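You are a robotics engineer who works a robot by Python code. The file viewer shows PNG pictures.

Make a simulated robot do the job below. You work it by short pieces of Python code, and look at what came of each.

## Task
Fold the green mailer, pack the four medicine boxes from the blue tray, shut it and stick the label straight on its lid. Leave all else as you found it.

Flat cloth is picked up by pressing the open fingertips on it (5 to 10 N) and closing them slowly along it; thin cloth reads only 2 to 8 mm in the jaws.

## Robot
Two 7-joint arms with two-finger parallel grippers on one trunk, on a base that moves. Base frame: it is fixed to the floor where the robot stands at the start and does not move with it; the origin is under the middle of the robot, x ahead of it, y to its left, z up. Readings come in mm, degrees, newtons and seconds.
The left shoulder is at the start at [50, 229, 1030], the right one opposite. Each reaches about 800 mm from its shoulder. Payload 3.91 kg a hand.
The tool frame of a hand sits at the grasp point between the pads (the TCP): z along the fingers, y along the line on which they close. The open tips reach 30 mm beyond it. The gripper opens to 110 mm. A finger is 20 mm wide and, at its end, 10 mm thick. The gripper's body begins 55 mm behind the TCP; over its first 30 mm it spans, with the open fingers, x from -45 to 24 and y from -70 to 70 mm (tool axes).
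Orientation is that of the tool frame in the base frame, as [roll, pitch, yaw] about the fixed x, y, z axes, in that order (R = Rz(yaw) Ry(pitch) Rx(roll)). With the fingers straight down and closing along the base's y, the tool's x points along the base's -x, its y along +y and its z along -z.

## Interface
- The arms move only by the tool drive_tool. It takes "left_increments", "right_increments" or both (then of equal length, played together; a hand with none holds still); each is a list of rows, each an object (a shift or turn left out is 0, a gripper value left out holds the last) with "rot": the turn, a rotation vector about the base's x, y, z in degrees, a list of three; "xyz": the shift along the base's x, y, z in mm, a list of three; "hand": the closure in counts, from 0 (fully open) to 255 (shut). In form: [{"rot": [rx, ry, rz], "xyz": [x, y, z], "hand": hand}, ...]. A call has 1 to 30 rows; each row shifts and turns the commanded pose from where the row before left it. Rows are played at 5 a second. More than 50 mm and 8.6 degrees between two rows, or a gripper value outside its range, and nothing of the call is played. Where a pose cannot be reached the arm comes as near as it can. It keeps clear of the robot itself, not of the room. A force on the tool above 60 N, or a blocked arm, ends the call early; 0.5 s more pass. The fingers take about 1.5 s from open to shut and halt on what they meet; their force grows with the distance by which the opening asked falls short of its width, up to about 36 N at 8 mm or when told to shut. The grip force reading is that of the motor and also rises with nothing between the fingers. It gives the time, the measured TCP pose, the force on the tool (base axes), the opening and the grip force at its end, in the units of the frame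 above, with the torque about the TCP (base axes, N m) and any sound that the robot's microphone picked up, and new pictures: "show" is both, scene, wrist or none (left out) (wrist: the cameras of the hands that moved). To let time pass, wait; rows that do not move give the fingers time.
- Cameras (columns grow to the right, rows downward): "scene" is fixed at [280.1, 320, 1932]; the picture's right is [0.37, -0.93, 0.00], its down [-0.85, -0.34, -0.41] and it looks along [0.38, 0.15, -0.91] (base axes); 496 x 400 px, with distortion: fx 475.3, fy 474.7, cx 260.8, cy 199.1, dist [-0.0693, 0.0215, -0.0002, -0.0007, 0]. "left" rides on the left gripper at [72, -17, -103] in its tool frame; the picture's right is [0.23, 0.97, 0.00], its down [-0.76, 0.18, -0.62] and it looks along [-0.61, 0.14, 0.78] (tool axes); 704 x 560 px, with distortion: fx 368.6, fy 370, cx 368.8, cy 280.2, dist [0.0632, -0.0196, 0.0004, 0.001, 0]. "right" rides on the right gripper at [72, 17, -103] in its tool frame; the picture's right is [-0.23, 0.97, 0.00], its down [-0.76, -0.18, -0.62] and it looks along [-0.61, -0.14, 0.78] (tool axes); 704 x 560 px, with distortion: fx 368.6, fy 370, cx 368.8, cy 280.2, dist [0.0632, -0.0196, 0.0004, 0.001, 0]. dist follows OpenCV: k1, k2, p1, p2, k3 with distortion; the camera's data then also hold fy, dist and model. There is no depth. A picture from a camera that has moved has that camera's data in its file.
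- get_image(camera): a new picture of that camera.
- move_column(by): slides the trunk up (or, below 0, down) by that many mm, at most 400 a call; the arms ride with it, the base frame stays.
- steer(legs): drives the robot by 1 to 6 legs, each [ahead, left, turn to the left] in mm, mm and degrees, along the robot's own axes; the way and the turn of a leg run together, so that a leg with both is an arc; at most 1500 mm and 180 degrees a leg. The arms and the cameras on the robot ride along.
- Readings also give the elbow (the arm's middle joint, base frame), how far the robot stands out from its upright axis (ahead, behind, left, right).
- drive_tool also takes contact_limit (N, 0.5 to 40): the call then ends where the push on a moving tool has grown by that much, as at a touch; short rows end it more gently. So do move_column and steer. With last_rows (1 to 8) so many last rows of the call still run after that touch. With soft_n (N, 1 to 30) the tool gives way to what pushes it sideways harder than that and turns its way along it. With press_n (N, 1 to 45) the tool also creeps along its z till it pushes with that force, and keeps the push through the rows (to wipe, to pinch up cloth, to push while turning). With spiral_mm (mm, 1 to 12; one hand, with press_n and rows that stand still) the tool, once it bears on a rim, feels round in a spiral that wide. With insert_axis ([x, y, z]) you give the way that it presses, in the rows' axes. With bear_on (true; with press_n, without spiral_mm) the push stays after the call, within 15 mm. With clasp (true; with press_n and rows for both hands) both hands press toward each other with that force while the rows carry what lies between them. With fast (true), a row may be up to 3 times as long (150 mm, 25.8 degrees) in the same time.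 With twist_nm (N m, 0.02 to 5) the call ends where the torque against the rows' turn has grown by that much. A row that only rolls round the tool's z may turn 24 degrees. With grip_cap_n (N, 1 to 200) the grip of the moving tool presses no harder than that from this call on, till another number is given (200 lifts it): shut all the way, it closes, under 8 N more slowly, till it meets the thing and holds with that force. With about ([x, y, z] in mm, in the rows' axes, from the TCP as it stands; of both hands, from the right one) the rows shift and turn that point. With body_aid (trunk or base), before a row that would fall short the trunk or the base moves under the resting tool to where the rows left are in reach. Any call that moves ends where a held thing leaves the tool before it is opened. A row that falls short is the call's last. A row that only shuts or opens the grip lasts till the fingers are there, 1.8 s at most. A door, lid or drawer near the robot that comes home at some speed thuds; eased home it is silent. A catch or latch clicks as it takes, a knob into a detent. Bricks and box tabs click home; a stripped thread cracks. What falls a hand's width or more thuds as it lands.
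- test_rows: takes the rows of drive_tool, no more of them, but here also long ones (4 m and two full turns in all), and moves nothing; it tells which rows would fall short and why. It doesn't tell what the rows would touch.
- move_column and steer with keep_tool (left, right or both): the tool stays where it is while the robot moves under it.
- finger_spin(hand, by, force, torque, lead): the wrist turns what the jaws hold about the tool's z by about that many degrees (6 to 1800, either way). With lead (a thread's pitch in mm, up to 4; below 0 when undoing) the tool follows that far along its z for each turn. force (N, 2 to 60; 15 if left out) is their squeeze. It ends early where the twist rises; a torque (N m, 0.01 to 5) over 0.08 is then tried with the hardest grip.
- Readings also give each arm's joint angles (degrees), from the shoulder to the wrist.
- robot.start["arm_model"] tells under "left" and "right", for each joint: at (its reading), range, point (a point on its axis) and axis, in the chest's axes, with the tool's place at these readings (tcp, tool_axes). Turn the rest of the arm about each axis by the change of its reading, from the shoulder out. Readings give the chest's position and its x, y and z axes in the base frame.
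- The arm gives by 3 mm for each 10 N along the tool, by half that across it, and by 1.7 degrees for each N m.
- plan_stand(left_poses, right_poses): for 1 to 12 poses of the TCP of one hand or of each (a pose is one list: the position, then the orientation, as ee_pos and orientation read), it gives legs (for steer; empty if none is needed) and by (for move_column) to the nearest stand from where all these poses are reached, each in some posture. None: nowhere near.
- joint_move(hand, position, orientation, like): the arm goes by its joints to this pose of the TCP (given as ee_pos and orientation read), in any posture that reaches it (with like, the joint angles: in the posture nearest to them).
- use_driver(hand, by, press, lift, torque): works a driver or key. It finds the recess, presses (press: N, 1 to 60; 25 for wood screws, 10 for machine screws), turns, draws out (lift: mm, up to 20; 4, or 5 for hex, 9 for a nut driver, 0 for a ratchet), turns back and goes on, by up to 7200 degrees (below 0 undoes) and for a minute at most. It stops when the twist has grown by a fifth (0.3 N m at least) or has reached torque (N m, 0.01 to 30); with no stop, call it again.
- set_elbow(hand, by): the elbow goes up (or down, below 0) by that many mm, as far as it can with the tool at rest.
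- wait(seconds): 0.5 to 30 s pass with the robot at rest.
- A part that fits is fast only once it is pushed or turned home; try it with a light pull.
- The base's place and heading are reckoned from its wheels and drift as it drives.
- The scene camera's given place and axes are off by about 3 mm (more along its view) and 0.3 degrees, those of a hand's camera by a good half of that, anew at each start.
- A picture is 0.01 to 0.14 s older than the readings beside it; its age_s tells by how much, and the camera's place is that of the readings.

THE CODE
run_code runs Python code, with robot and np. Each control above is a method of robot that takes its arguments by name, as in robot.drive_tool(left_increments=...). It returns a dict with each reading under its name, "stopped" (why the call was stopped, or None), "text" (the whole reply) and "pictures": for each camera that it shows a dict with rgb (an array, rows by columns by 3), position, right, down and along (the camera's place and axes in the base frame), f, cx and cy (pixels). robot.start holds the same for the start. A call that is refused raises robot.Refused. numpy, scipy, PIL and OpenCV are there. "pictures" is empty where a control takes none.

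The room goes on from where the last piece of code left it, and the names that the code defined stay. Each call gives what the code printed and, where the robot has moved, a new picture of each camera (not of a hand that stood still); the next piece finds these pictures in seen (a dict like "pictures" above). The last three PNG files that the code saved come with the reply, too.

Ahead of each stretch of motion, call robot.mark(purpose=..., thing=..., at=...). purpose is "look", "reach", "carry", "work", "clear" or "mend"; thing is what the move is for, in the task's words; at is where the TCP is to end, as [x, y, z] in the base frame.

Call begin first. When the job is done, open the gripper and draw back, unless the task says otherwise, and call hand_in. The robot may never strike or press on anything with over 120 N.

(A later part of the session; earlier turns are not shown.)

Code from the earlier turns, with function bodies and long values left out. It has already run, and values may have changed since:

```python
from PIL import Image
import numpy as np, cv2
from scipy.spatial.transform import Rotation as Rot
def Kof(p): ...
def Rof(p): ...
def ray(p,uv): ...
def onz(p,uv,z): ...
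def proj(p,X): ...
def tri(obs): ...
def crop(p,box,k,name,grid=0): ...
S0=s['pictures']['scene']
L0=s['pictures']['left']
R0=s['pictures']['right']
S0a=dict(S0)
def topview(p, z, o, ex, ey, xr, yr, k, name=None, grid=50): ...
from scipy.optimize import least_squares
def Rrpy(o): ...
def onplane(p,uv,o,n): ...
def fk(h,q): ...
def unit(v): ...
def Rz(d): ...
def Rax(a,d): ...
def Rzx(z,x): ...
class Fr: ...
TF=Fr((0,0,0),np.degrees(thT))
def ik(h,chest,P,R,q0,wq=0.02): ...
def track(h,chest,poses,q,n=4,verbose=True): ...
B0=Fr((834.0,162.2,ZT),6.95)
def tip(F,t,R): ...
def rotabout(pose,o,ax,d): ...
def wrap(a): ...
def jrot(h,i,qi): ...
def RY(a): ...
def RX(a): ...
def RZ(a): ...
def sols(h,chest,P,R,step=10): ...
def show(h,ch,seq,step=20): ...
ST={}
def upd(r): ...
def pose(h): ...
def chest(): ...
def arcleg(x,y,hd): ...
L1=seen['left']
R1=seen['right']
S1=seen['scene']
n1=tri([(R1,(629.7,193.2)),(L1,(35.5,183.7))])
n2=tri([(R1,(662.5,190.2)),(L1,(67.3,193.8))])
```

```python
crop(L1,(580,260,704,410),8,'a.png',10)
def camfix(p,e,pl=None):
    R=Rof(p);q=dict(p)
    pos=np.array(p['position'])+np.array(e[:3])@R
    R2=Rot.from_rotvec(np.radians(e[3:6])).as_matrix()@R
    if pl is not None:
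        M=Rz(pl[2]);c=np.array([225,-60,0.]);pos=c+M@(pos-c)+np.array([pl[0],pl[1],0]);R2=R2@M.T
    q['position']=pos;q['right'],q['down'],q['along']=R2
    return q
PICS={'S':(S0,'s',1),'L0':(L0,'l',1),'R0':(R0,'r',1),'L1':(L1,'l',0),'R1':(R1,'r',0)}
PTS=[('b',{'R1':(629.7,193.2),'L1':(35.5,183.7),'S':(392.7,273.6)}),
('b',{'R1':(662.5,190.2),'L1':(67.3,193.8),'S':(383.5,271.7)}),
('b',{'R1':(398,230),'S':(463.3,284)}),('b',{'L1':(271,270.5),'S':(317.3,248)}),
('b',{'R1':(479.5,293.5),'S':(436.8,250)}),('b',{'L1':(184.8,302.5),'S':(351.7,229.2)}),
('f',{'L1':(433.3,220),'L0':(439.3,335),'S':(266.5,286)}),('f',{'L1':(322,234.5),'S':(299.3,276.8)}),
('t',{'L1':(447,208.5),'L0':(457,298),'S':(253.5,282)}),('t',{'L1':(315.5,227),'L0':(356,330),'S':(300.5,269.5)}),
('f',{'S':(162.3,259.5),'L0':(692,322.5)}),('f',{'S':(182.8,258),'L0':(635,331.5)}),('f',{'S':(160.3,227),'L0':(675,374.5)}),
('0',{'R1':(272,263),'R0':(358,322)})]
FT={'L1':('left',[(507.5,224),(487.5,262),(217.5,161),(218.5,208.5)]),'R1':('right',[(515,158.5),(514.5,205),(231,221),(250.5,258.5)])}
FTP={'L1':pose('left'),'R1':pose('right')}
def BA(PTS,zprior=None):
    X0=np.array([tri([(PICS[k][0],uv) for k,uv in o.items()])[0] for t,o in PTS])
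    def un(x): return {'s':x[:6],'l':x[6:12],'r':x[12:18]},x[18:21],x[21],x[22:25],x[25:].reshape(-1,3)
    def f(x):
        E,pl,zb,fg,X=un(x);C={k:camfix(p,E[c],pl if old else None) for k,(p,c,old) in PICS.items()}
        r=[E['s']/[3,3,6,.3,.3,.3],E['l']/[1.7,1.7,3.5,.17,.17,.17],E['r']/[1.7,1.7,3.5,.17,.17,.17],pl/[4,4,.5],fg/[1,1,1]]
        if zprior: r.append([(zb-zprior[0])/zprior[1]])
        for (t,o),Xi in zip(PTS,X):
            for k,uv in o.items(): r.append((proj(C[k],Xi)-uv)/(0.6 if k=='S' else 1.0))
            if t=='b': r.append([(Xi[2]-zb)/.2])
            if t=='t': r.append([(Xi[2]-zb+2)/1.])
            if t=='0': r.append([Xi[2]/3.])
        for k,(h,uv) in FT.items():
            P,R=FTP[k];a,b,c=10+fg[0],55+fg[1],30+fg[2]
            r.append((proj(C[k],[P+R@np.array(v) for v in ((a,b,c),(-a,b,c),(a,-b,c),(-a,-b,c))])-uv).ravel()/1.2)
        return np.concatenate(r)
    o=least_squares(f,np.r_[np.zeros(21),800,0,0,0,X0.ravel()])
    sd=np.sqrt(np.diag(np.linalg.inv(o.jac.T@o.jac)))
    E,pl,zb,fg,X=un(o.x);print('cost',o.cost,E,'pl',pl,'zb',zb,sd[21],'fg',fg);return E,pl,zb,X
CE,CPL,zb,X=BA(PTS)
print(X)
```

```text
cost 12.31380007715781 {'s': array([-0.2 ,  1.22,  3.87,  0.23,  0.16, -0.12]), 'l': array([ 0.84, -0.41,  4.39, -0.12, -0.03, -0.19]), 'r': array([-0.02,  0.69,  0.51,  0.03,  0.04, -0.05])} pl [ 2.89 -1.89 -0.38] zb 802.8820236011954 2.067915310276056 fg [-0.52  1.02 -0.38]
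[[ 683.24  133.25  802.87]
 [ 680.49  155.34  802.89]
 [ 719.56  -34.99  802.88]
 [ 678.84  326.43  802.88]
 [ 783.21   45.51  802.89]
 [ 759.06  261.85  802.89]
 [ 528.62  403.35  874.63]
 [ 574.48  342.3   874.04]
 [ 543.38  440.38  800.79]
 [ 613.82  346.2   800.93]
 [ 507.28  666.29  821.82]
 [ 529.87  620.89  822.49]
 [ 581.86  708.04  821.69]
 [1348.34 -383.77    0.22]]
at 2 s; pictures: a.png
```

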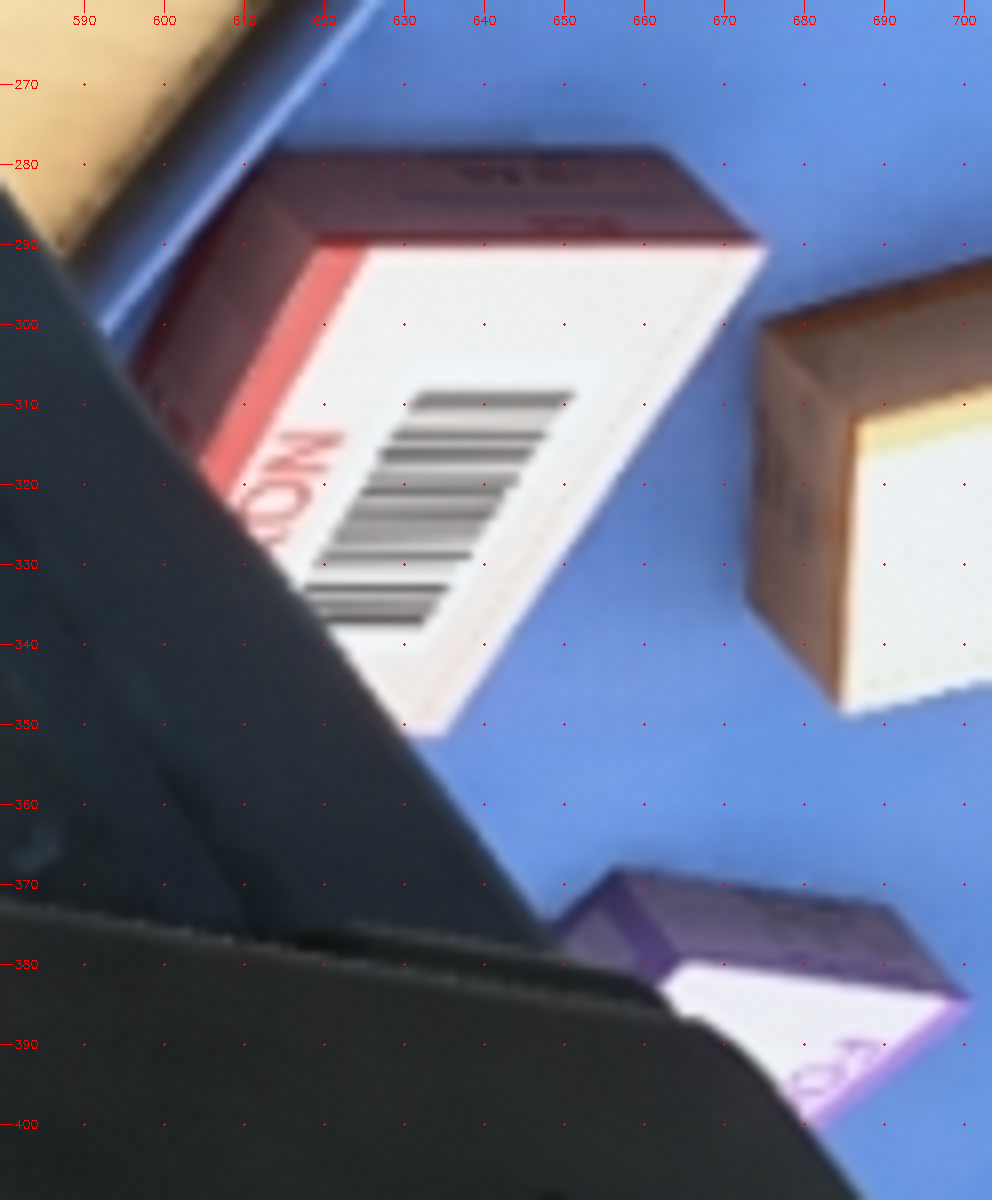

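```python
ZT=800.8
def cs(p): return camfix(p,CE['s'],CPL)
def cl(p): return camfix(p,CE['l'])
def cr(p): return camfix(p,CE['r'])
Sa=cs(S0a)
tc=onz(Sa,[(33.5,292),(478.5,124.5),(495,340.3),(250,104.5),(486,230)],ZT)
tr=onz(cr(R1),[(241.5,84),(326,288),(337,60),(281,180)],ZT)
d=tc[0]-tr[0];TF=Fr((0,0,0),np.degrees(np.arctan2(d[1],d[0]))-90);print(TF.yaw)
print(np.array([TF.inv(x)[:2] for x in tc]).T,np.array([TF.inv(x)[:2] for x in tr]).T)
d=X[3]-X[2];yaw=np.degrees(np.arctan2(d[1],d[0]))-90;print(yaw,np.linalg.norm(d))
mid=(X[4]+X[5])/2
B0=Fr(mid,yaw);B0=Fr(B0.p(55,0,0)*[1,1,0]+[0,0,ZT],yaw);print(B0.o,TF.inv(B0.o))
topview(Sa,ZT+2,B0.o,B0.d(1,0,0),B0.d(0,1,0),(-170,380),(-290,290),2.4,'a.png',25)
topview(cr(R1),ZT+2,B0.o,B0.d(1,0,0),B0.d(0,1,0),(-170,0),(-290,30),4.5,'b.png',10);
```

```text
15.540253814455255
[[ 558.7  1154.71  557.03 1153.09  833.38]
 [ 809.49 -305.1  -295.83  346.97 -296.76]] [[ 558.7   729.58  559.94  622.84]
 [-302.93 -302.07 -240.85 -302.91]]
6.429056555404443 363.7089181096465
[825.79 159.84 800.8 ] [838.42 -67.25 800.8 ]
at 2 s; pictures: a.png, b.png
```

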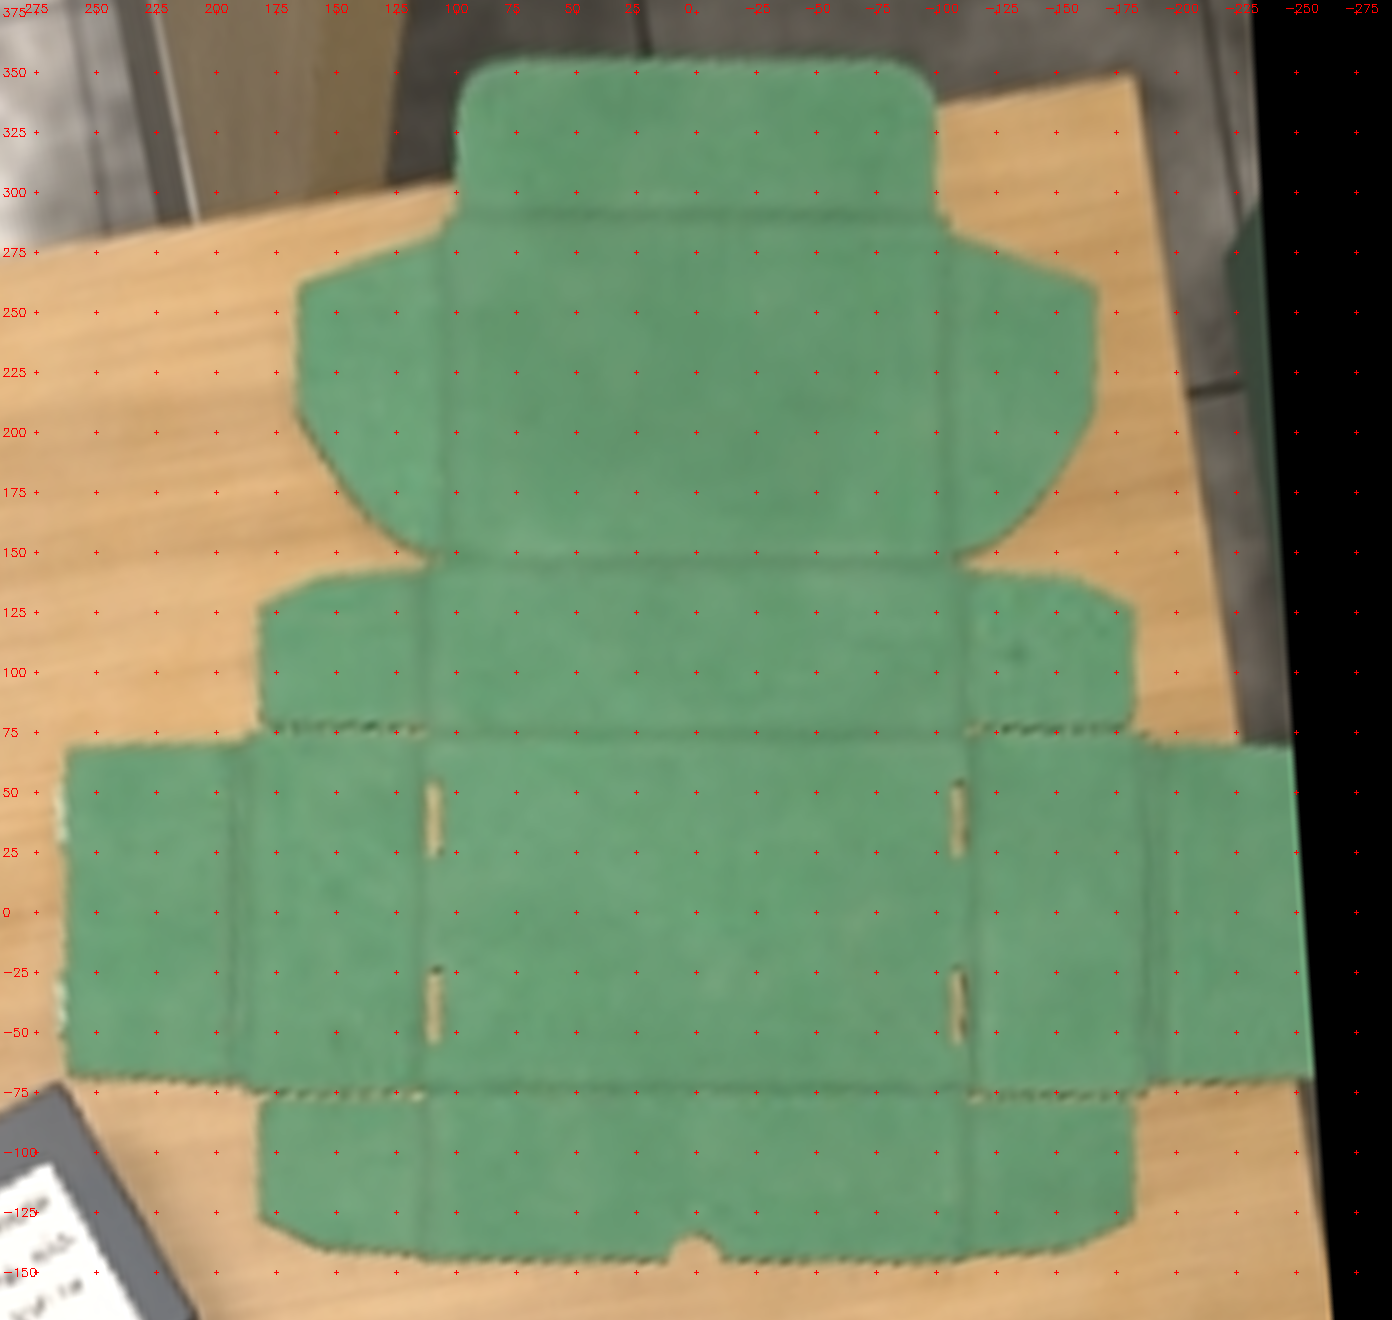

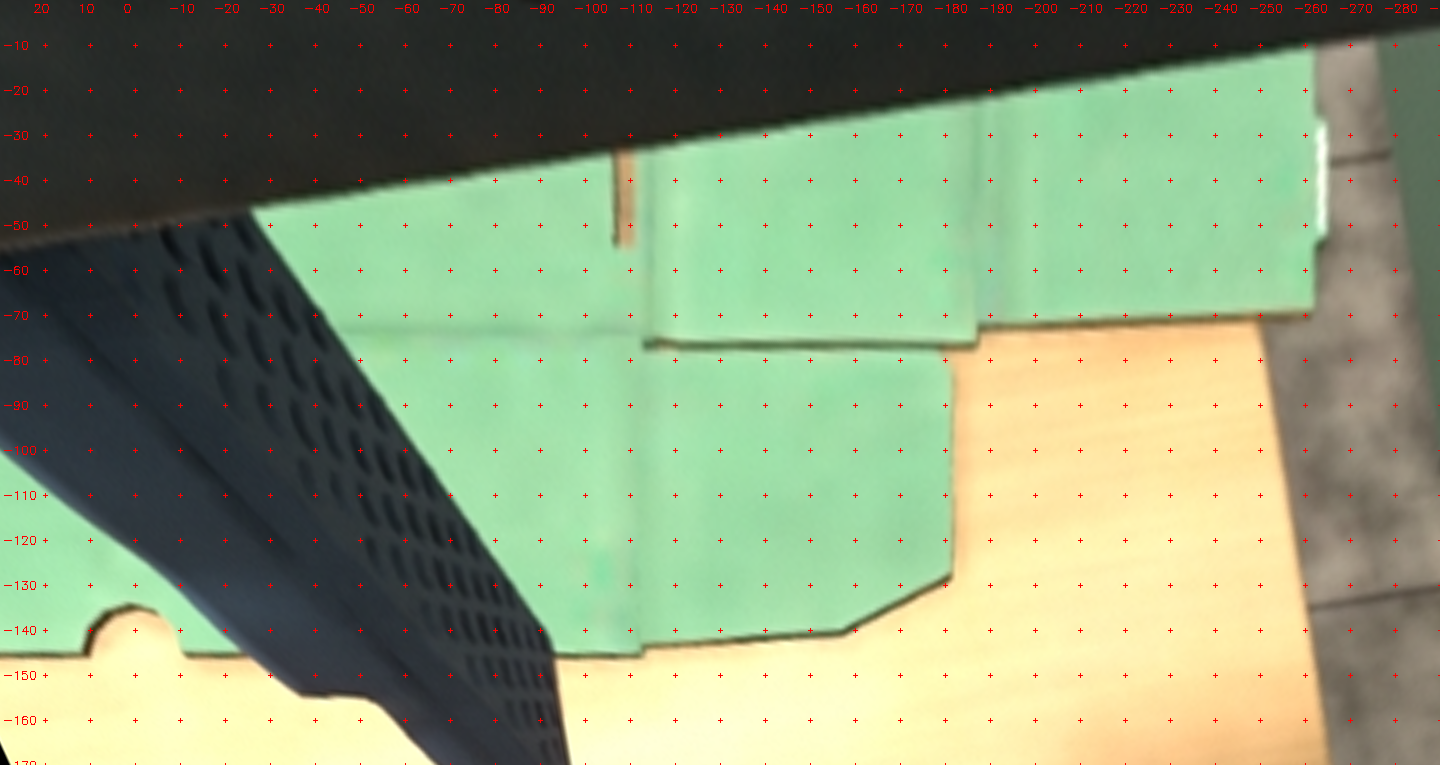

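```python
def mir(pl,su=1,sv=1): return [(u*su,v*sv) for u,v in pl]
EAR=[(77,112.5),(77,181.5),(128,181.5),(140.5,157),(144,112.5)]
DUST=[(148,105),(153,120),(165,137),(185,153),(209,166.5),(261,166.5),(283,105)]
PAN={'base':(None,None,None,[(-74,-114),(74,-114),(74,114),(-74,114)]),
'F':('base',(-74,0),(0,1),[(-74,-112.5),(-145.5,-112.5),(-145.5,112.5),(-74,112.5)]),
'B':('base',(74,0),(0,-1),[(74,-112.5),(146.5,-112.5),(146.5,112.5),(74,112.5)]),
'lid':('B',(146.5,0),(0,-1),[(146.5,-105),(290.5,-105),(290.5,105),(146.5,105)]),
'tuck':('lid',(290.5,0),(0,-1),[(290.5,-100),(338,-100),(351,-94),(356,-80),(356,80),(351,94),(338,100),(290.5,100)])}
for nm,sv in (('L',1),('R',-1)):
    PAN['eF'+nm]=('F',(0,112.5*sv),(sv,0),mir(EAR,-1,sv));PAN['eB'+nm]=('B',(0,112.5*sv),(sv,0),mir(EAR,1,sv))
    PAN['d'+nm]=('lid',(0,105*sv),(sv,0),mir(DUST,1,sv))
    PAN['o'+nm]=('base',(0,114*sv),(sv,0),mir([(-76,114),(-76,187),(76,187),(76,114)],1,sv))
    PAN['s'+nm]=('o'+nm,(0,187*sv),(sv,0),mir([(-71,187),(-71,193),(71,193),(71,187)],1,sv))
    PAN['i'+nm]=('s'+nm,(0,193*sv),(sv,0),mir([(-71,193),(-69,262),(69,262),(71,193)],1,sv))
HZ=1.0
def ptf(n,A):
    par,o,ax,_=PAN[n]
    if par is None: return np.eye(3),np.zeros(3)
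    R,t=ptf(par,A);M=Rax((ax[0],ax[1],0),A.get(n,0));o=np.array([o[0],o[1],HZ])
    return R@M,R@(o-M@o)+t
def ppt(n,A,u,v,w=0):
    R,t=ptf(n,A);return R@np.array([u,v,HZ+w])+t
def polys(A): return {n:np.array([ppt(n,A,u,v) for u,v in PAN[n][3]]) for n in PAN}
def cloud(A,st=4):
    out={}
    for n in PAN:
        pl=np.array(PAN[n][3],np.float32)
        if (n,st) not in cloud.c:
            g=[(u,v) for u in np.arange(pl[:,0].min(),pl[:,0].max(),st) for v in np.arange(pl[:,1].min(),pl[:,1].max(),st) if cv2.pointPolygonTest(pl,(float(u),float(v)),False)>=0]
            for a,b in zip(pl,np.roll(pl,-1,0)): g+=[tuple(a+(b-a)*t) for t in np.linspace(0,1,int(np.linalg.norm(b-a)/2)+2)]
            cloud.c[(n,st)]=np.c_[np.array(g),np.full(len(g),HZ)]
        R,t=ptf(n,A);out[n]=cloud.c[(n,st)]@R.T+t
    return out
cloud.c={}
def hboxes(h,w):
    cy=-17 if h=='left' else 17;a=w/2
    return {'f+':((-10,a,2),(10,a+10,30)),'f-':((-10,-a-10,2),(10,-a,30)),'F+':((-11,a,-55),(15,a+14,2)),'F-':((-11,-a-14,-55),(15,-a,2)),
    'body':((-45,-max(60,a+15),-85),(24,max(60,a+15),-55)),'body2':((-45,-60,-125),(30,60,-85)),'wrist':((-45,-45,-235),(45,45,-125)),'cam':((30,cy-22,-135),(98,cy+22,-92))}
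def corners(b): lo,hi=b;return np.array([[x,y,z] for x in(lo[0],hi[0]) for y in(lo[1],hi[1]) for z in(lo[2],hi[2])],float)
EDG=[(0,1),(2,3),(4,5),(6,7),(0,2),(1,3),(4,6),(5,7),(0,4),(1,5),(2,6),(3,7)]
def hpts(h,ps,w):
    o=[]
    for n,b in hboxes(h,w).items():
        c=corners(b)
        for i,j in EDG: o+=[c[i]+(c[j]-c[i])*t for t in np.linspace(0,1,9)]
    return np.array(o)@ps[1].T+ps[0]
def sdbox(P,lo,hi):
    d=np.maximum(np.array(lo)-P,P-np.array(hi));return np.linalg.norm(np.maximum(d,0),axis=1)+np.minimum(d.max(1),0)
def tableclear(h,ps,w): return sdbox(TF.inv(hpts(h,ps,w)),(558.5,-302.5,0),(1155,810,ZT)).min()
def boxclear(h,ps,w,B,A,lim=8):
    res=[]
    for n,c in cloud(A).items():
        Pt=(c@B.R.T+B.o-ps[0])@ps[1]
        for k,b in hboxes(h,w).items():
            d=sdbox(Pt,*b).min()
            if d<lim: res.append('%s/%s %.0f'%(k,n,d))
    return res
def overlay(p,box,k,name,B=None,A=None,hands=(),only=None,pts=()):
    im=Image.fromarray(p['rgb']).crop(box);a=np.array(im.resize((int(im.width*k),int(im.height*k)),Image.BICUBIC))
    def seg(P,Q,col):
        X=np.linspace(P,Q,12);Xc=(X-np.array(p['position']))@Rof(p).T
        ok=(Xc[:,2]>15)&(np.hypot(Xc[:,0],Xc[:,1])<1.5*Xc[:,2])
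        if ok.sum()<2: return
        uv=(proj(p,X[ok])+.5-np.array(box[:2]))*k
        cv2.polylines(a,[(uv*16).astype(np.int32)],False,col,1,cv2.LINE_AA,4)
    if B is not None:
        for n,pl in polys(A or {}).items():
            if only and n not in only: continue
            W=pl@B.R.T+B.o
            for P,Q in zip(W,np.roll(W,-1,0)): seg(P,Q,(255,0,0))
    for h,ps,w in hands:
        for n,b in hboxes(h,w).items():
            c=corners(b)@ps[1].T+ps[0]
            for i,j in EDG: seg(c[i],c[j],(255,255,0))
    for P,Q in pts: seg(np.array(P),np.array(Q),(0,0,255))
    Image.fromarray(a).save(name)
overlay(cs(S1),(250,230,370,350),10,'a.png',hands=[('left',pose('left'),110)])
crop(S1,(250,230,370,350),10,'b.png')
crop(S1,(446,265,496,325),12,'c.png')
```

```text
at 2 s; pictures: a.png, b.png, c.png
```

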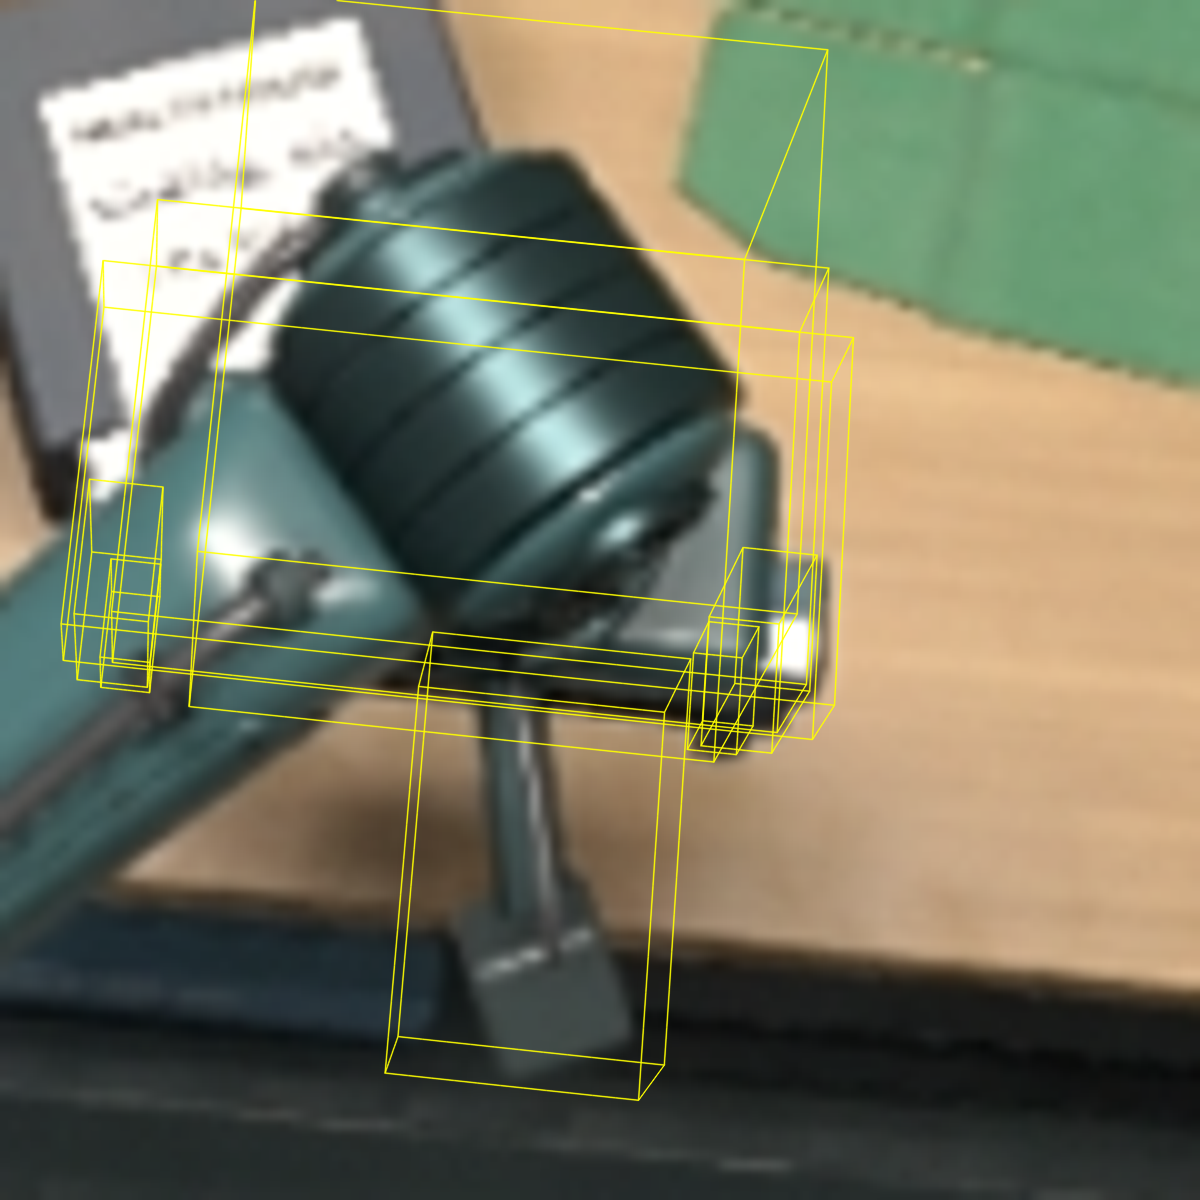

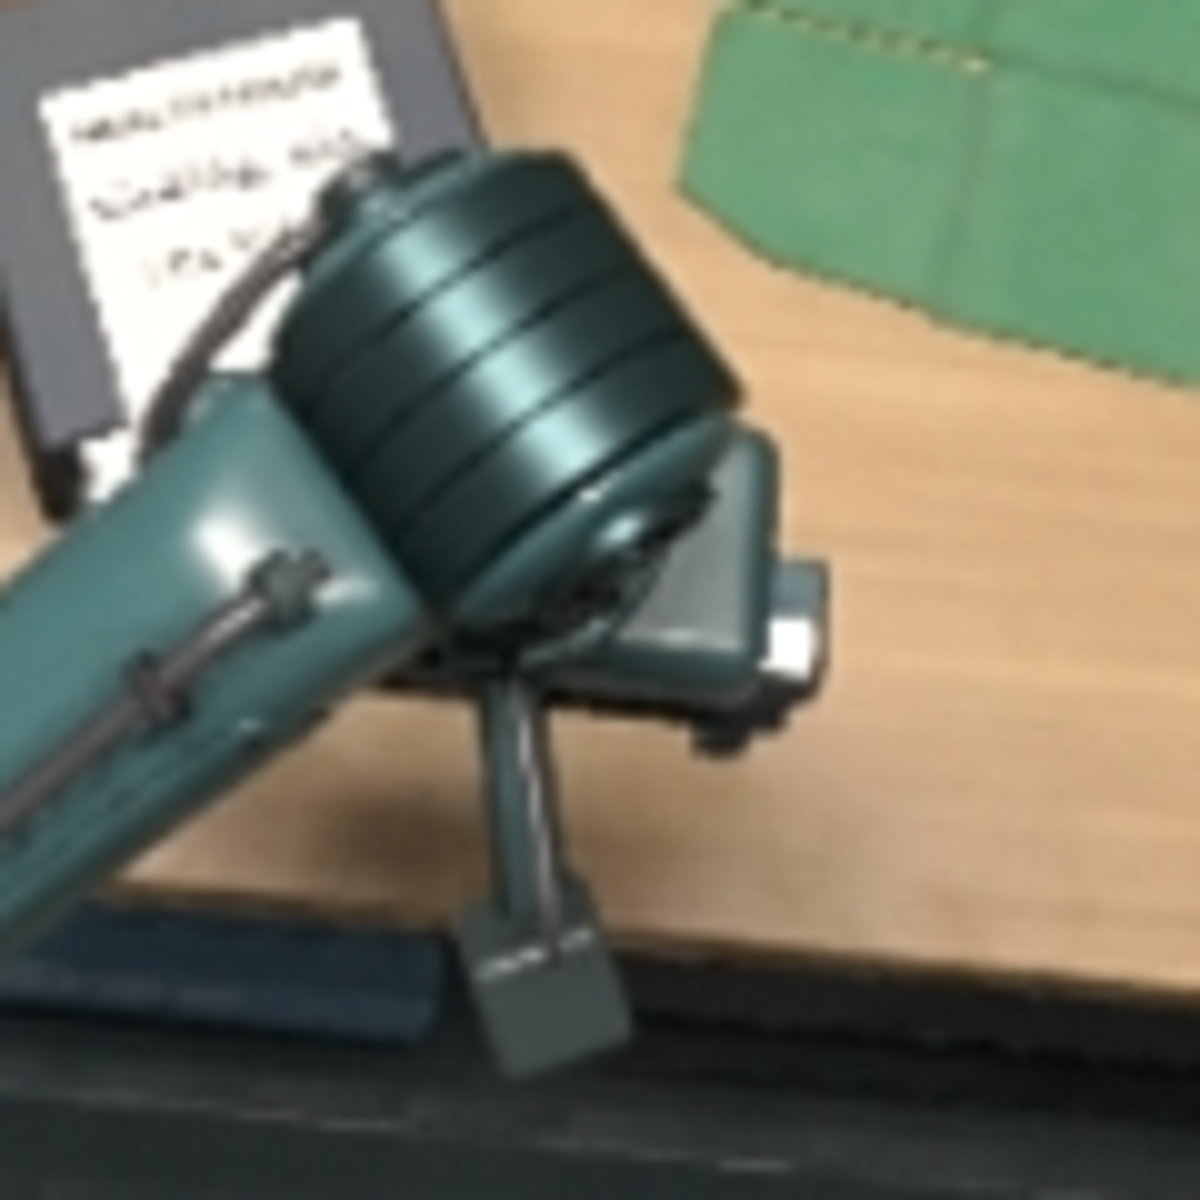

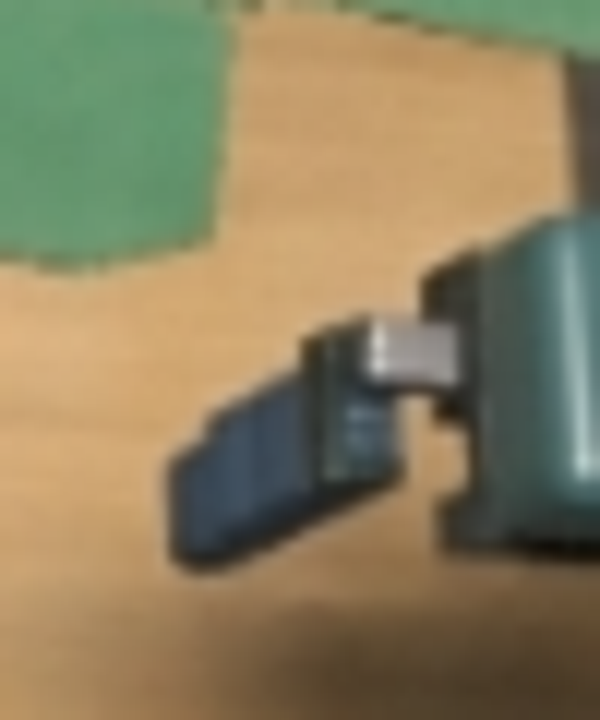

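```python
def hboxes(h,w):
    cy=-19 if h=='left' else 19;a=w/2
    return {'f+':((-10,a,2),(10,a+10,30)),'f-':((-10,-a-10,2),(10,-a,30)),'F+':((-12,a,-75),(12,a+15,2)),'F-':((-12,-a-15,-75),(12,-a,2)),
    'body':((-24,-56,-125),(24,56,-55)),'bump':((-45,-30,-125),(-24,30,-58)),'wrist':((-42,-42,-235),(42,42,-125)),'cam':((66,cy-17,-130),(98,cy+17,-94)),'rod':((24,-20,-132),(70,20,-112))}
def cnt(w): return int(round(np.clip(255*(1-w/110),0,255)))
def lerp(a,b,t):
    return a[0]+(b[0]-a[0])*t, Rot.from_rotvec(Rot.from_matrix(b[1]@a[1].T).as_rotvec()*t).as_matrix()@a[1]
def dist(a,b): return np.linalg.norm(b[0]-a[0]),np.degrees(Rot.from_matrix(b[1]@a[1].T).magnitude())
def resample(keys,step=40,rot=7.5,n=None,ease=True):
    c=[0]
    for a,b in zip(keys,keys[1:]):
        d,r=dist(a,b);c.append(c[-1]+max(d/step,r/rot,1e-6))
    c=np.array(c)
    if n is None: n=int(np.ceil(c[-1]+(1 if ease and c[-1]>1.5 else 0)))
    n=max(n,1);w=np.ones(n)
    if ease and n>2: w[0]=w[-1]=.5
    ts=np.cumsum(w)/w.sum()*c[-1];out=[]
    for t in ts:
        i=min(np.searchsorted(c,t,side='right')-1,len(keys)-2);out.append(lerp(keys[i],keys[i+1],(t-c[i])/(c[i+1]-c[i])))
    return out
def smooth(keys,it=3,cut=.25):
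    for _ in range(it):
        o=[keys[0]]
        for i,(a,b) in enumerate(zip(keys,keys[1:])):
            if i>0: o.append(lerp(a,b,cut))
            if i<len(keys)-2: o.append(lerp(a,b,1-cut))
        keys=o+[keys[-1]]
    return keys
def mkrows(start,poses,w=None):
    out=[];p=start
    for i,q in enumerate(poses):
        r={'xyz':[round(float(x),2) for x in q[0]-p[0]],'rot':[round(float(x),3) for x in np.degrees(Rot.from_matrix(q[1]@p[1].T).as_rotvec())]}
        wi=w[i] if isinstance(w,(list,tuple)) else w
        if wi is not None: r['hand']=cnt(wi)
        out.append(r);p=q
    return out
def brief(r,hs=('left','right')):
    print('t',r.get('time_s'),'stopped:',r.get('stopped'),{k:v for k,v in r.items() if 'sound' in k or 'heard' in k})
    for h in hs: print(' ',h,r[h+'_ee_pos'],r[h+'_orientation'],'F',r[h+'_wrist_force'],'T',r[h+'_ft_torque'],'w',r[h+'_opening'],'g',r[h+'_gripper_force'],'q',r[h+'_joint angles'])
    known=('time_s','left_','right_','trunk travel','robot x','stands out','chest ')
    for ln in r['text'].split('\n'):
        if ln.strip() and not ln.startswith(known): print('  >>',ln)
def go(left=None,right=None,wl=None,wr=None,test=False,**kw):
    a={}
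    if left is not None: a['left_increments']=mkrows(pose('left'),left,wl)
    if right is not None: a['right_increments']=mkrows(pose('right'),right,wr)
    n=max(len(v) for v in a.values())
    for v in a.values(): v+= [{'xyz':[0,0,0]} for _ in range(n-len(v))]
    if test:
        r=robot.test_rows(**a);print(n,'rows;',r['text']);return r
    r=upd(robot.drive_tool(**a,**kw));brief(r,[k.split('_')[0] for k in a]);return r
def Q(h): return np.array(ST[h+'_joint angles'],float)
def near(h,ps,q0,ch=None,minmg=8):
    o=[x for x in sols(h,ch or chest(),*ps,step=5) if x[2]>minmg]
    return min(o,key=lambda x:np.abs(x[1]-q0).sum())[1] if o else None
def jpath(h,q0,q1,p0,p1,n=24):
    ch=chest();raw=[ch.pose(*fk(h,q0+(q1-q0)*t)[:2]) for t in np.linspace(0,1,n+1)];out=[]
    for t,x in zip(np.linspace(0,1,n+1),raw):
        dp=(p0[0]-raw[0][0])*(1-t)+(p1[0]-raw[-1][0])*t
        dr=Rot.from_matrix(p0[1]@raw[0][1].T).as_rotvec()*(1-t)+Rot.from_matrix(p1[1]@raw[-1][1].T).as_rotvec()*t
        out.append((x[0]+dp,Rot.from_rotvec(dr).as_matrix()@x[1]))
    return out
def back(ps,d): return ps[0]-d*ps[1][:,2],ps[1]
def shift(ps,v): return ps[0]+np.array(v,float),ps[1]
Rs=Rzx((np.sin(np.radians(25)),np.cos(np.radians(25)),0),(1,0,0))
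G1=tip(B0,(52,-243,2),Rs);G1p=back(G1,40)
q1=near('right',G1p,np.array([55,50,-77,69,14,38,-37]));print(q1)
jp=jpath('right',Q('right'),q1,pose('right'),G1p)
pth=resample(jp,45,8)
for x in pth: print(TF.inv(x[0]),x[1][:,2],round(tableclear('right',x,110)),round(tableclear('right',x,40)))
go(right=pth,wr=40,test=True);
```

```text
[ 60.35  49.67 -83.61  61.5   13.43  48.22 -32.19]
[ 596.51 -227.26  953.85] [-0.05  0.02 -1.  ] 121 122
[ 594.03 -222.79  945.79] [-0.15  0.06 -0.99] 109 112
[ 592.21 -218.27  939.25] [-0.25  0.1  -0.96] 100 104
[ 591.26 -213.8   934.06] [-0.34  0.15 -0.93] 93 98
[ 591.37 -209.52  930.06] [-0.41  0.2  -0.89] 89 94
[ 592.66 -205.54  927.05] [-0.48  0.26 -0.84] 87 92
[ 595.25 -201.99  924.82] [-0.54  0.31 -0.78] 87 91
[ 599.19 -199.01  923.18] [-0.58  0.37 -0.72] 89 91
[ 604.52 -196.73  921.91] [-0.62  0.43 -0.66] 92 93
[ 611.23 -195.26  920.82] [-0.64  0.49 -0.59] 93 94
[ 619.28 -194.72  919.72] [-0.65  0.55 -0.52] 90 92
[ 628.63 -195.24  918.43] [-0.64  0.61 -0.46] 86 91
[ 639.27 -197.04  916.72] [-0.63  0.67 -0.39] 81 89
[ 651.01 -200.16  914.44] [-0.6   0.73 -0.33] 75 83
[ 663.66 -204.67  911.45] [-0.57  0.78 -0.26] 68 75
[ 677.06 -210.65  907.63] [-0.52  0.83 -0.21] 61 66
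[ 691.04 -218.16  902.88] [-0.47  0.87 -0.16] 53 58
[ 705.41 -227.27  897.12] [-0.4   0.91 -0.11] 42 48
[ 719.97 -238.02  890.28] [-0.33  0.94 -0.07] 31 37
[ 734.5  -250.45  882.31] [-0.25  0.97 -0.04] 19 26
[ 748.8  -264.59  873.18] [-0.17  0.99 -0.01] 7 23
[ 762.58 -280.54  862.84] [-0.09  1.    0.01] -6 25
[ 775.57 -298.34  851.26] [0.   1.   0.02] -14 14
[ 787.56 -317.82  838.59] [0.09 1.   0.02] -12 7
[ 798.34 -338.95  824.91] [0.19 0.98 0.02] 8 6
[ 807.69 -361.67  810.3 ] [0.27 0.96 0.01] 29 29
[ 812.03 -373.37  802.8 ] [ 0.32  0.95 -0.  ] 40 40
27 rows; every row is in reach
at 2 s; pictures: scene
```

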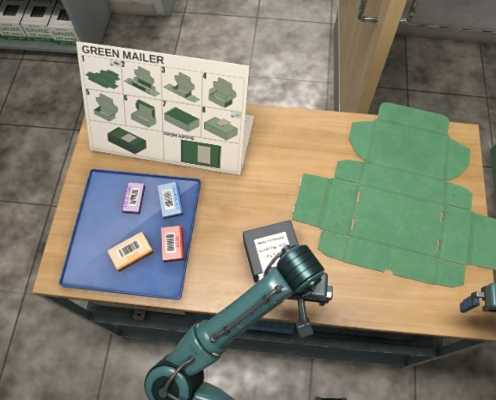

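```python
def bez(P,t):
    P=[np.array(x,float) for x in P]
    while len(P)>1: P=[a+(b-a)*t for a,b in zip(P,P[1:])]
    return P[0]
cp=[pose('right')[0],TF.p(620,-290,945),TF.p(740,-410,880),G1p[0]]
jp2=[(bez(cp,t),x[1]) for t,x in zip(np.linspace(0,1,len(jp)),jp)]
pth=resample(jp2,45,8.3)
print([round(tableclear('right',x,40)) for x in pth])
r=go(right=pth,wr=40,test=True)
if 'every row is in reach' in r['text']:
    robot.mark(purpose='reach',thing='green mailer (overhanging side panel)',at=G1[0].round().tolist())
    r=go(right=pth,wr=40)
    print(G1p[0])
```

```text
[125, 121, 116, 112, 109, 106, 103, 100, 98, 93, 87, 80, 74, 68, 63, 59, 55, 53, 51, 50, 49, 48, 47, 45, 42, 40]
26 rows; every row is in reach
t 7.6 stopped: None {}
  right [884.5, -141.7, 802.4] [-90.1, -0.1, -18.6] F [0.3, 0.0, -0.4] T [0.0, 0.02, 0.02] w 40.3 g 0.1 q [55.7, 48.8, -74.8, 61.0, 5.0, 48.0, -27.8]
  >> right joints allow a turn about the tool's z of: [220.0, -170.0]
[ 882.38 -142.17  802.8 ]
at 8 s; pictures: scene, right
```

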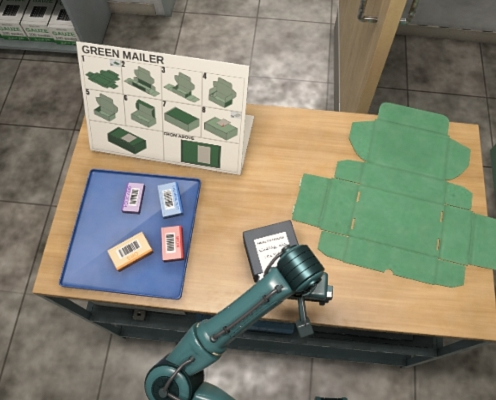

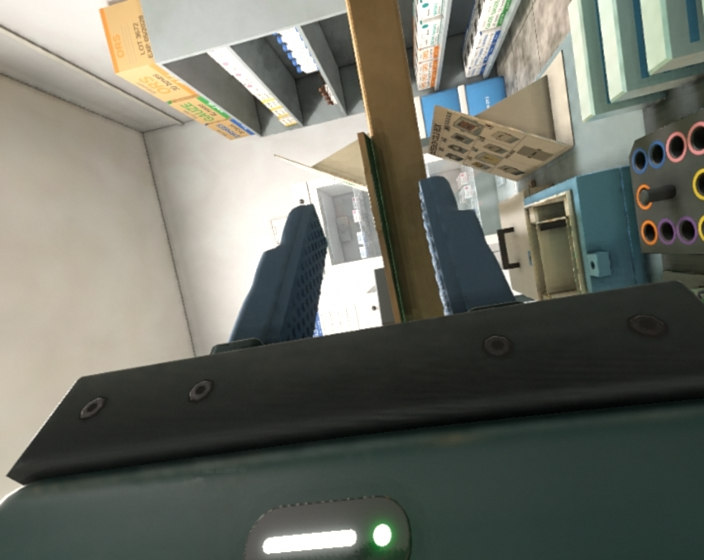

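```python
R2=seen['right']
overlay(cr(R2),(270,100,500,340),5,'a.png',B0,{},hands=[('right',pose('right'),40.3)],only=['iR','oR'],pts=[(TF.p(700,-302.5,ZT),TF.p(1100,-302.5,ZT))])
crop(R2,(330,110,440,330),6,'b.png',10)
```

```text
at 8 s; pictures: a.png, b.png
```

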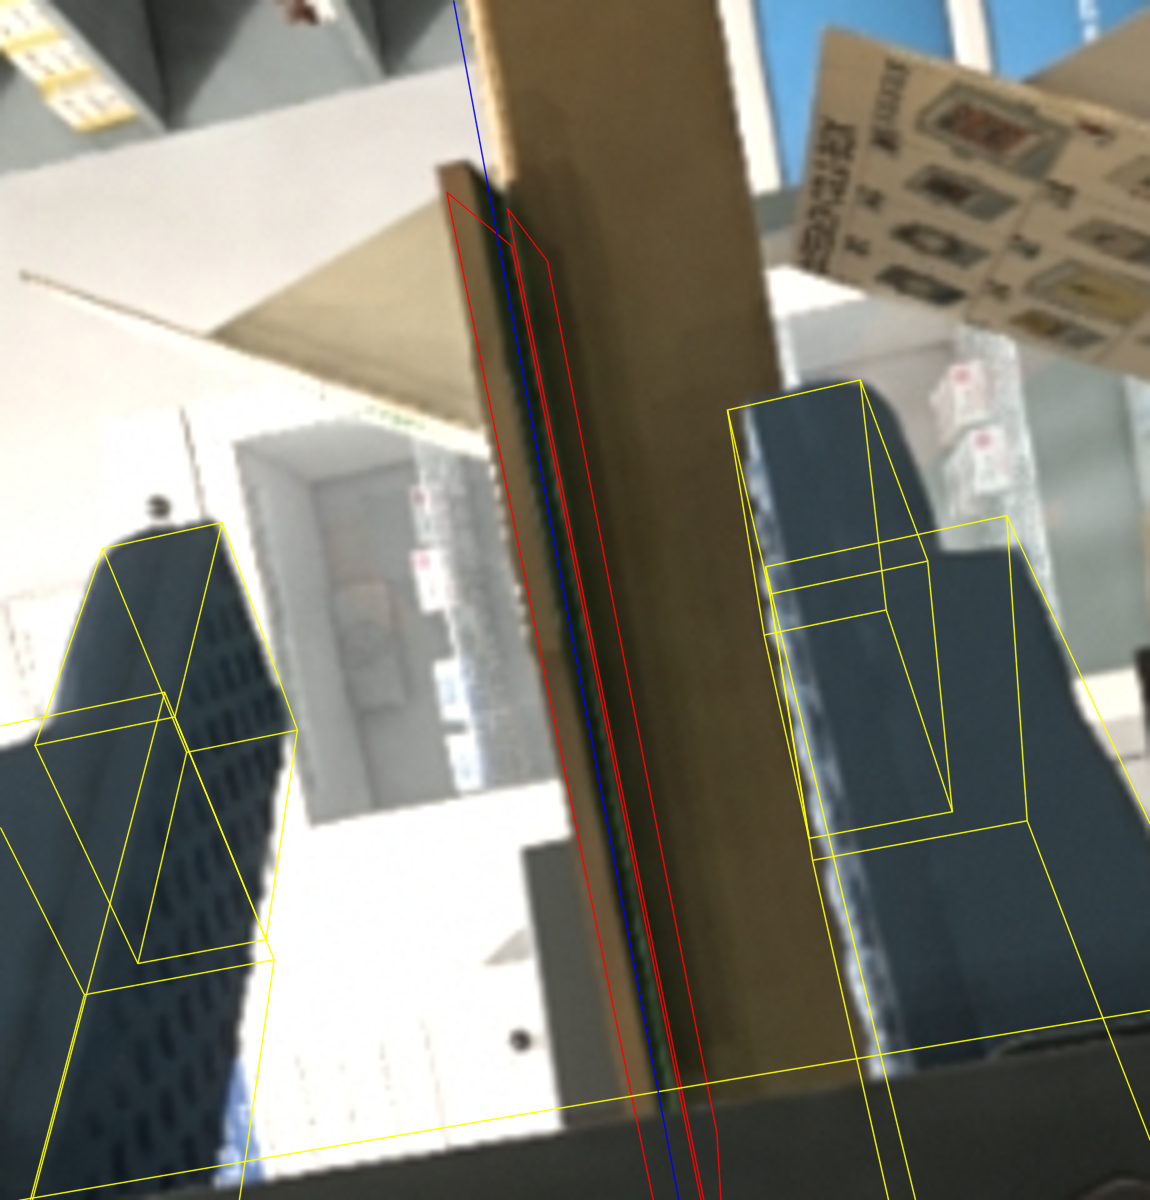

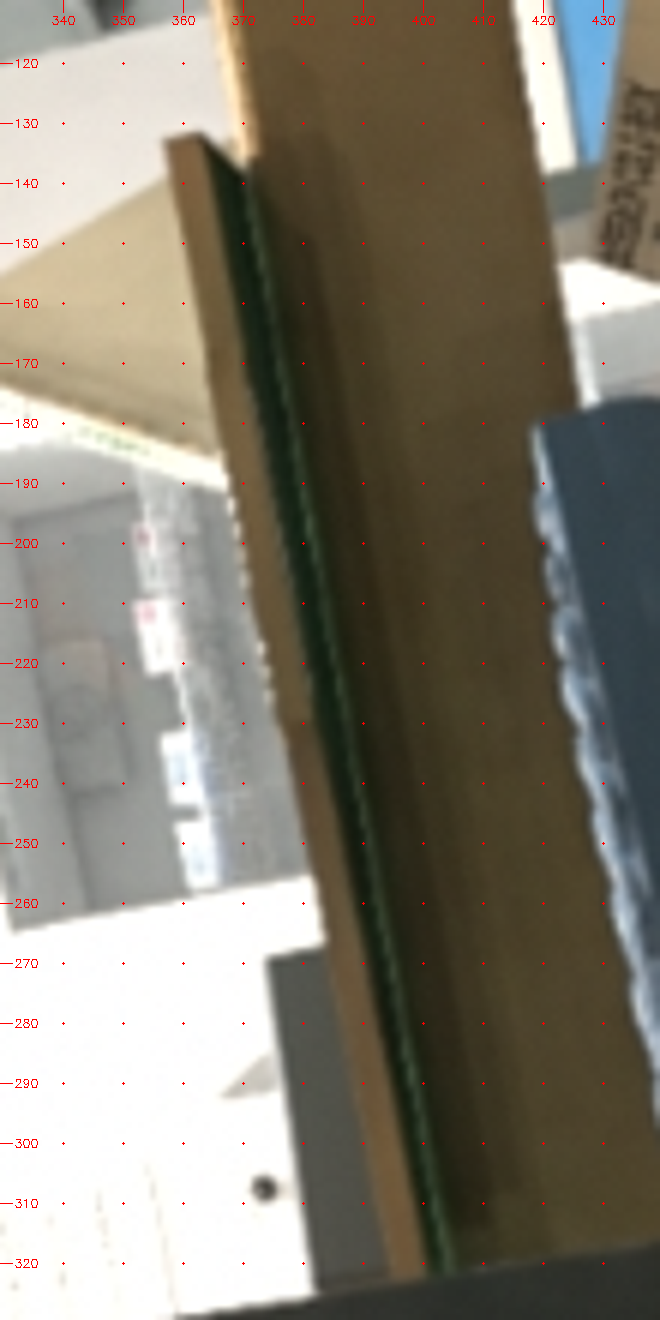

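```python
ZT=800.;HZ=1.3
B0=Fr(B0.o*[1,1,0]+[0,0,ZT],B0.yaw)
G1=tip(B0,(52,-244,2),Rs)
pth=resample([pose('right'),G1],18,8)
r=go(right=pth+[G1],wr=[30]*len(pth)+[0])
print(G1[0],r['chest position'])
```

```text
t 9.5 stopped: None {}
  right [895.4, -106.1, 800.8] [-89.7, 0.2, -18.4] F [0.1, -0.8, 0.0] T [0.0, 0.02, 0.0] w 2.1 g 35.8 q [57.1, 43.0, -74.8, 57.1, 4.1, 46.3, -27.3]
  >> right joints allow a turn about the tool's z of: [220.0, -170.0]
[ 895.23 -105.24  802.  ] [221.7, -60.1, 1030.1]
at 10 s; pictures: scene, right
```

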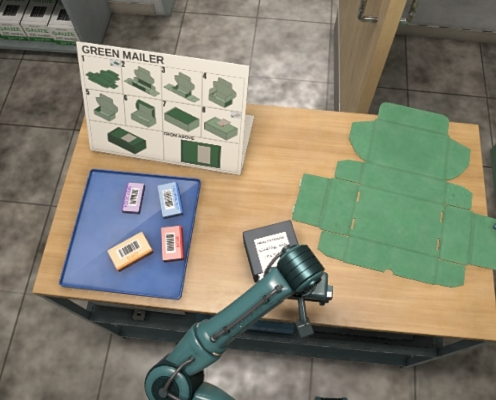

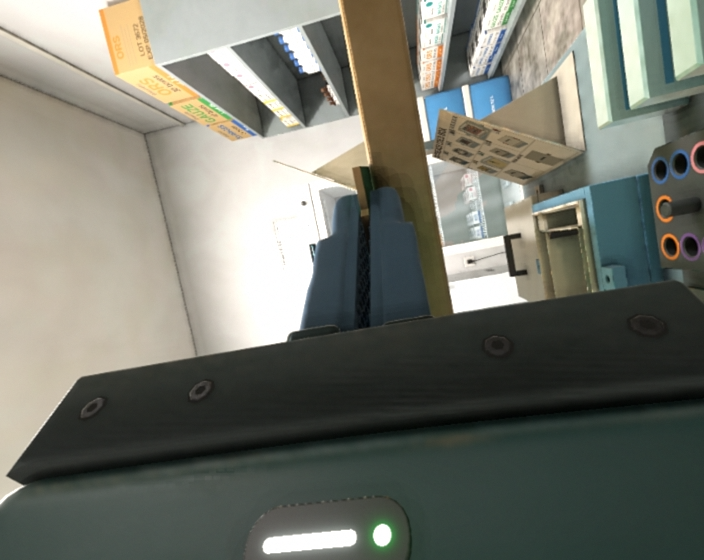

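```python
B1=Fr(TF.p(688,-172,ZT),TF.yaw-25)
for tilt in (15,22):
  Rb=Rzx((-np.sin(np.radians(tilt)),np.cos(np.radians(tilt)),0),(1,0,0))
  G2=tip(B1,(128,-101,HZ),Rb);print(tilt)
  for d in (0,10,20,45,70,90,110,120,130,140):
    ps=rotabout(G2,B1.p(74,0,HZ),B1.d(0,-1,0),d)
    o=[x for x in sols('right',chest(),*ps,step=10) if -100<=x[0]<=-40 and x[1][5]>0]
    print(d,round(tableclear('right',ps,2.5)),[x for x in boxclear('right',ps,2.5,B1,{'B':d}) if not x.lower().startswith('f')],max(o,key=lambda x:x[2])[1].round(0) if o else None)
print(TF.inv(B1.p(-145,-80,0)),TF.inv(B1.p(-74,-114,0)),TF.inv(B1.p(74,-114,0)),B1.inv(TF.p(558.5,-302.5,0)))
```

```text
15
0 13 ['body/eBR 7'] [ 59.  45. -78.  54.  -5.  73. -22.]
10 14 ['body/eBR 7'] [ 67.  48. -92.  58.   3.  70. -34.]
20 15 ['body/eBR 7'] [ 70.  51. -93.  63.   2.  66. -42.]
45 27 ['body/eBR 7'] [ 64.  57. -79.  77. -15.  55. -53.]
70 40 ['body/eBR 7'] [ 64.  64. -77.  91. -21.  43. -70.]
90 46 ['body/eBR 7'] [  81.   68. -101.  101.   -6.   30. -100.]
110 39 ['body/eBR 7'] [  79.   72. -100.  110.   -1.   20. -126.]
120 34 ['body/eBR 7'] [  48.   72.  -67.  113.  -26.   17. -116.]
130 28 ['body/eBR 7', 'body/oR 5', 'body/sR 4', 'bump/sR 8', 'body/iR 5', 'bump/iR 6'] [  43.   72.  -64.  115.  -20.   13. -134.]
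140 21 ['body/eBR 7', 'body/oR -1', 'body/sR -5', 'bump/sR 4', 'body/iR -5', 'bump/iR -1', 'wrist/iR 2'] [  19.   67.  -39.  117.  -46.   15. -124.]
22
0 15 [] [ 66.  39. -92.  41.   3.  85. -25.]
10 15 [] [ 69.  42. -93.  48.   0.  81. -32.]
20 16 [] [ 72.  46. -94.  54.  -3.  75. -39.]
45 28 [] [ 69.  55. -81.  72. -20.  62. -48.]
70 40 [] [ 70.  63. -81.  90. -29.  46. -61.]
90 46 [] [  88.   68. -104.  102.  -22.   29.  -83.]
110 39 [] [  87.   72. -105.  113.  -26.   15.  -99.]
120 34 [] [  84.   74. -104.  117.  -23.    8. -113.]
130 28 [] [ 47.  74. -67. 120. -74.   8. -78.]
140 21 ['body/oR 1', 'body/sR -1', 'body/iR -0', 'bump/iR 6'] [ 72.  75. -99. 122.  98.   6. 102.]
[ 522.78 -183.22  800.  ] [ 572.75 -244.05  800.  ] [ 706.89 -306.59  800.  ] [ -62.22 -173.   -800.  ]
at 10 s; pictures: none, as the robot has not moved
```

```python
P,R=pose('right');rel=(B0.inv(P),B0.R.T@R);print(rel[0])
keys=[]
for t in np.linspace(0,1,11):
    F=Fr(B0.o+(B1.o-B0.o)*t,B0.yaw+(B1.yaw-B0.yaw)*t)
    keys.append(F.pose([rel[0][0],rel[0][1],min(2.5,rel[0][2]+20*t)],rel[1]))
print([round(tableclear('right',x,2.5)) for x in keys])
pth=resample(keys,26,5)
r=go(right=pth,test=True)
if 'every row is in reach' in r['text']:
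    robot.mark(purpose='carry',thing='green mailer (to the bench corner)',at=pth[-1][0].round().tolist())
    r=go(right=pth,show='scene');print(pth[-1][0])
    overlay(cs(r['pictures']['scene']),(290,130,496,360),5,'a.png',B1,{})
```

```text
[  39.39 -272.06    0.8 ]
[9, 20, 30, 40, 50, 60, 69, 79, 88, 97, 106]
11 rows; every row is in reach
t 12.1 stopped: None {}
  right [701.7, -256.9, 804.9] [-90.0, 0.0, -34.7] F [0.3, 0.0, 0.1] T [-0.01, 0.0, 0.0] w 2.0 g 36.2 q [7.3, 87.9, -52.8, 111.7, 53.7, 41.2, -79.9]
  >> right joints allow a turn about the tool's z of: [250.0, -90.0]
[ 703.07 -256.22  802.5 ]
at 12 s; pictures: scene, right, a.png
```

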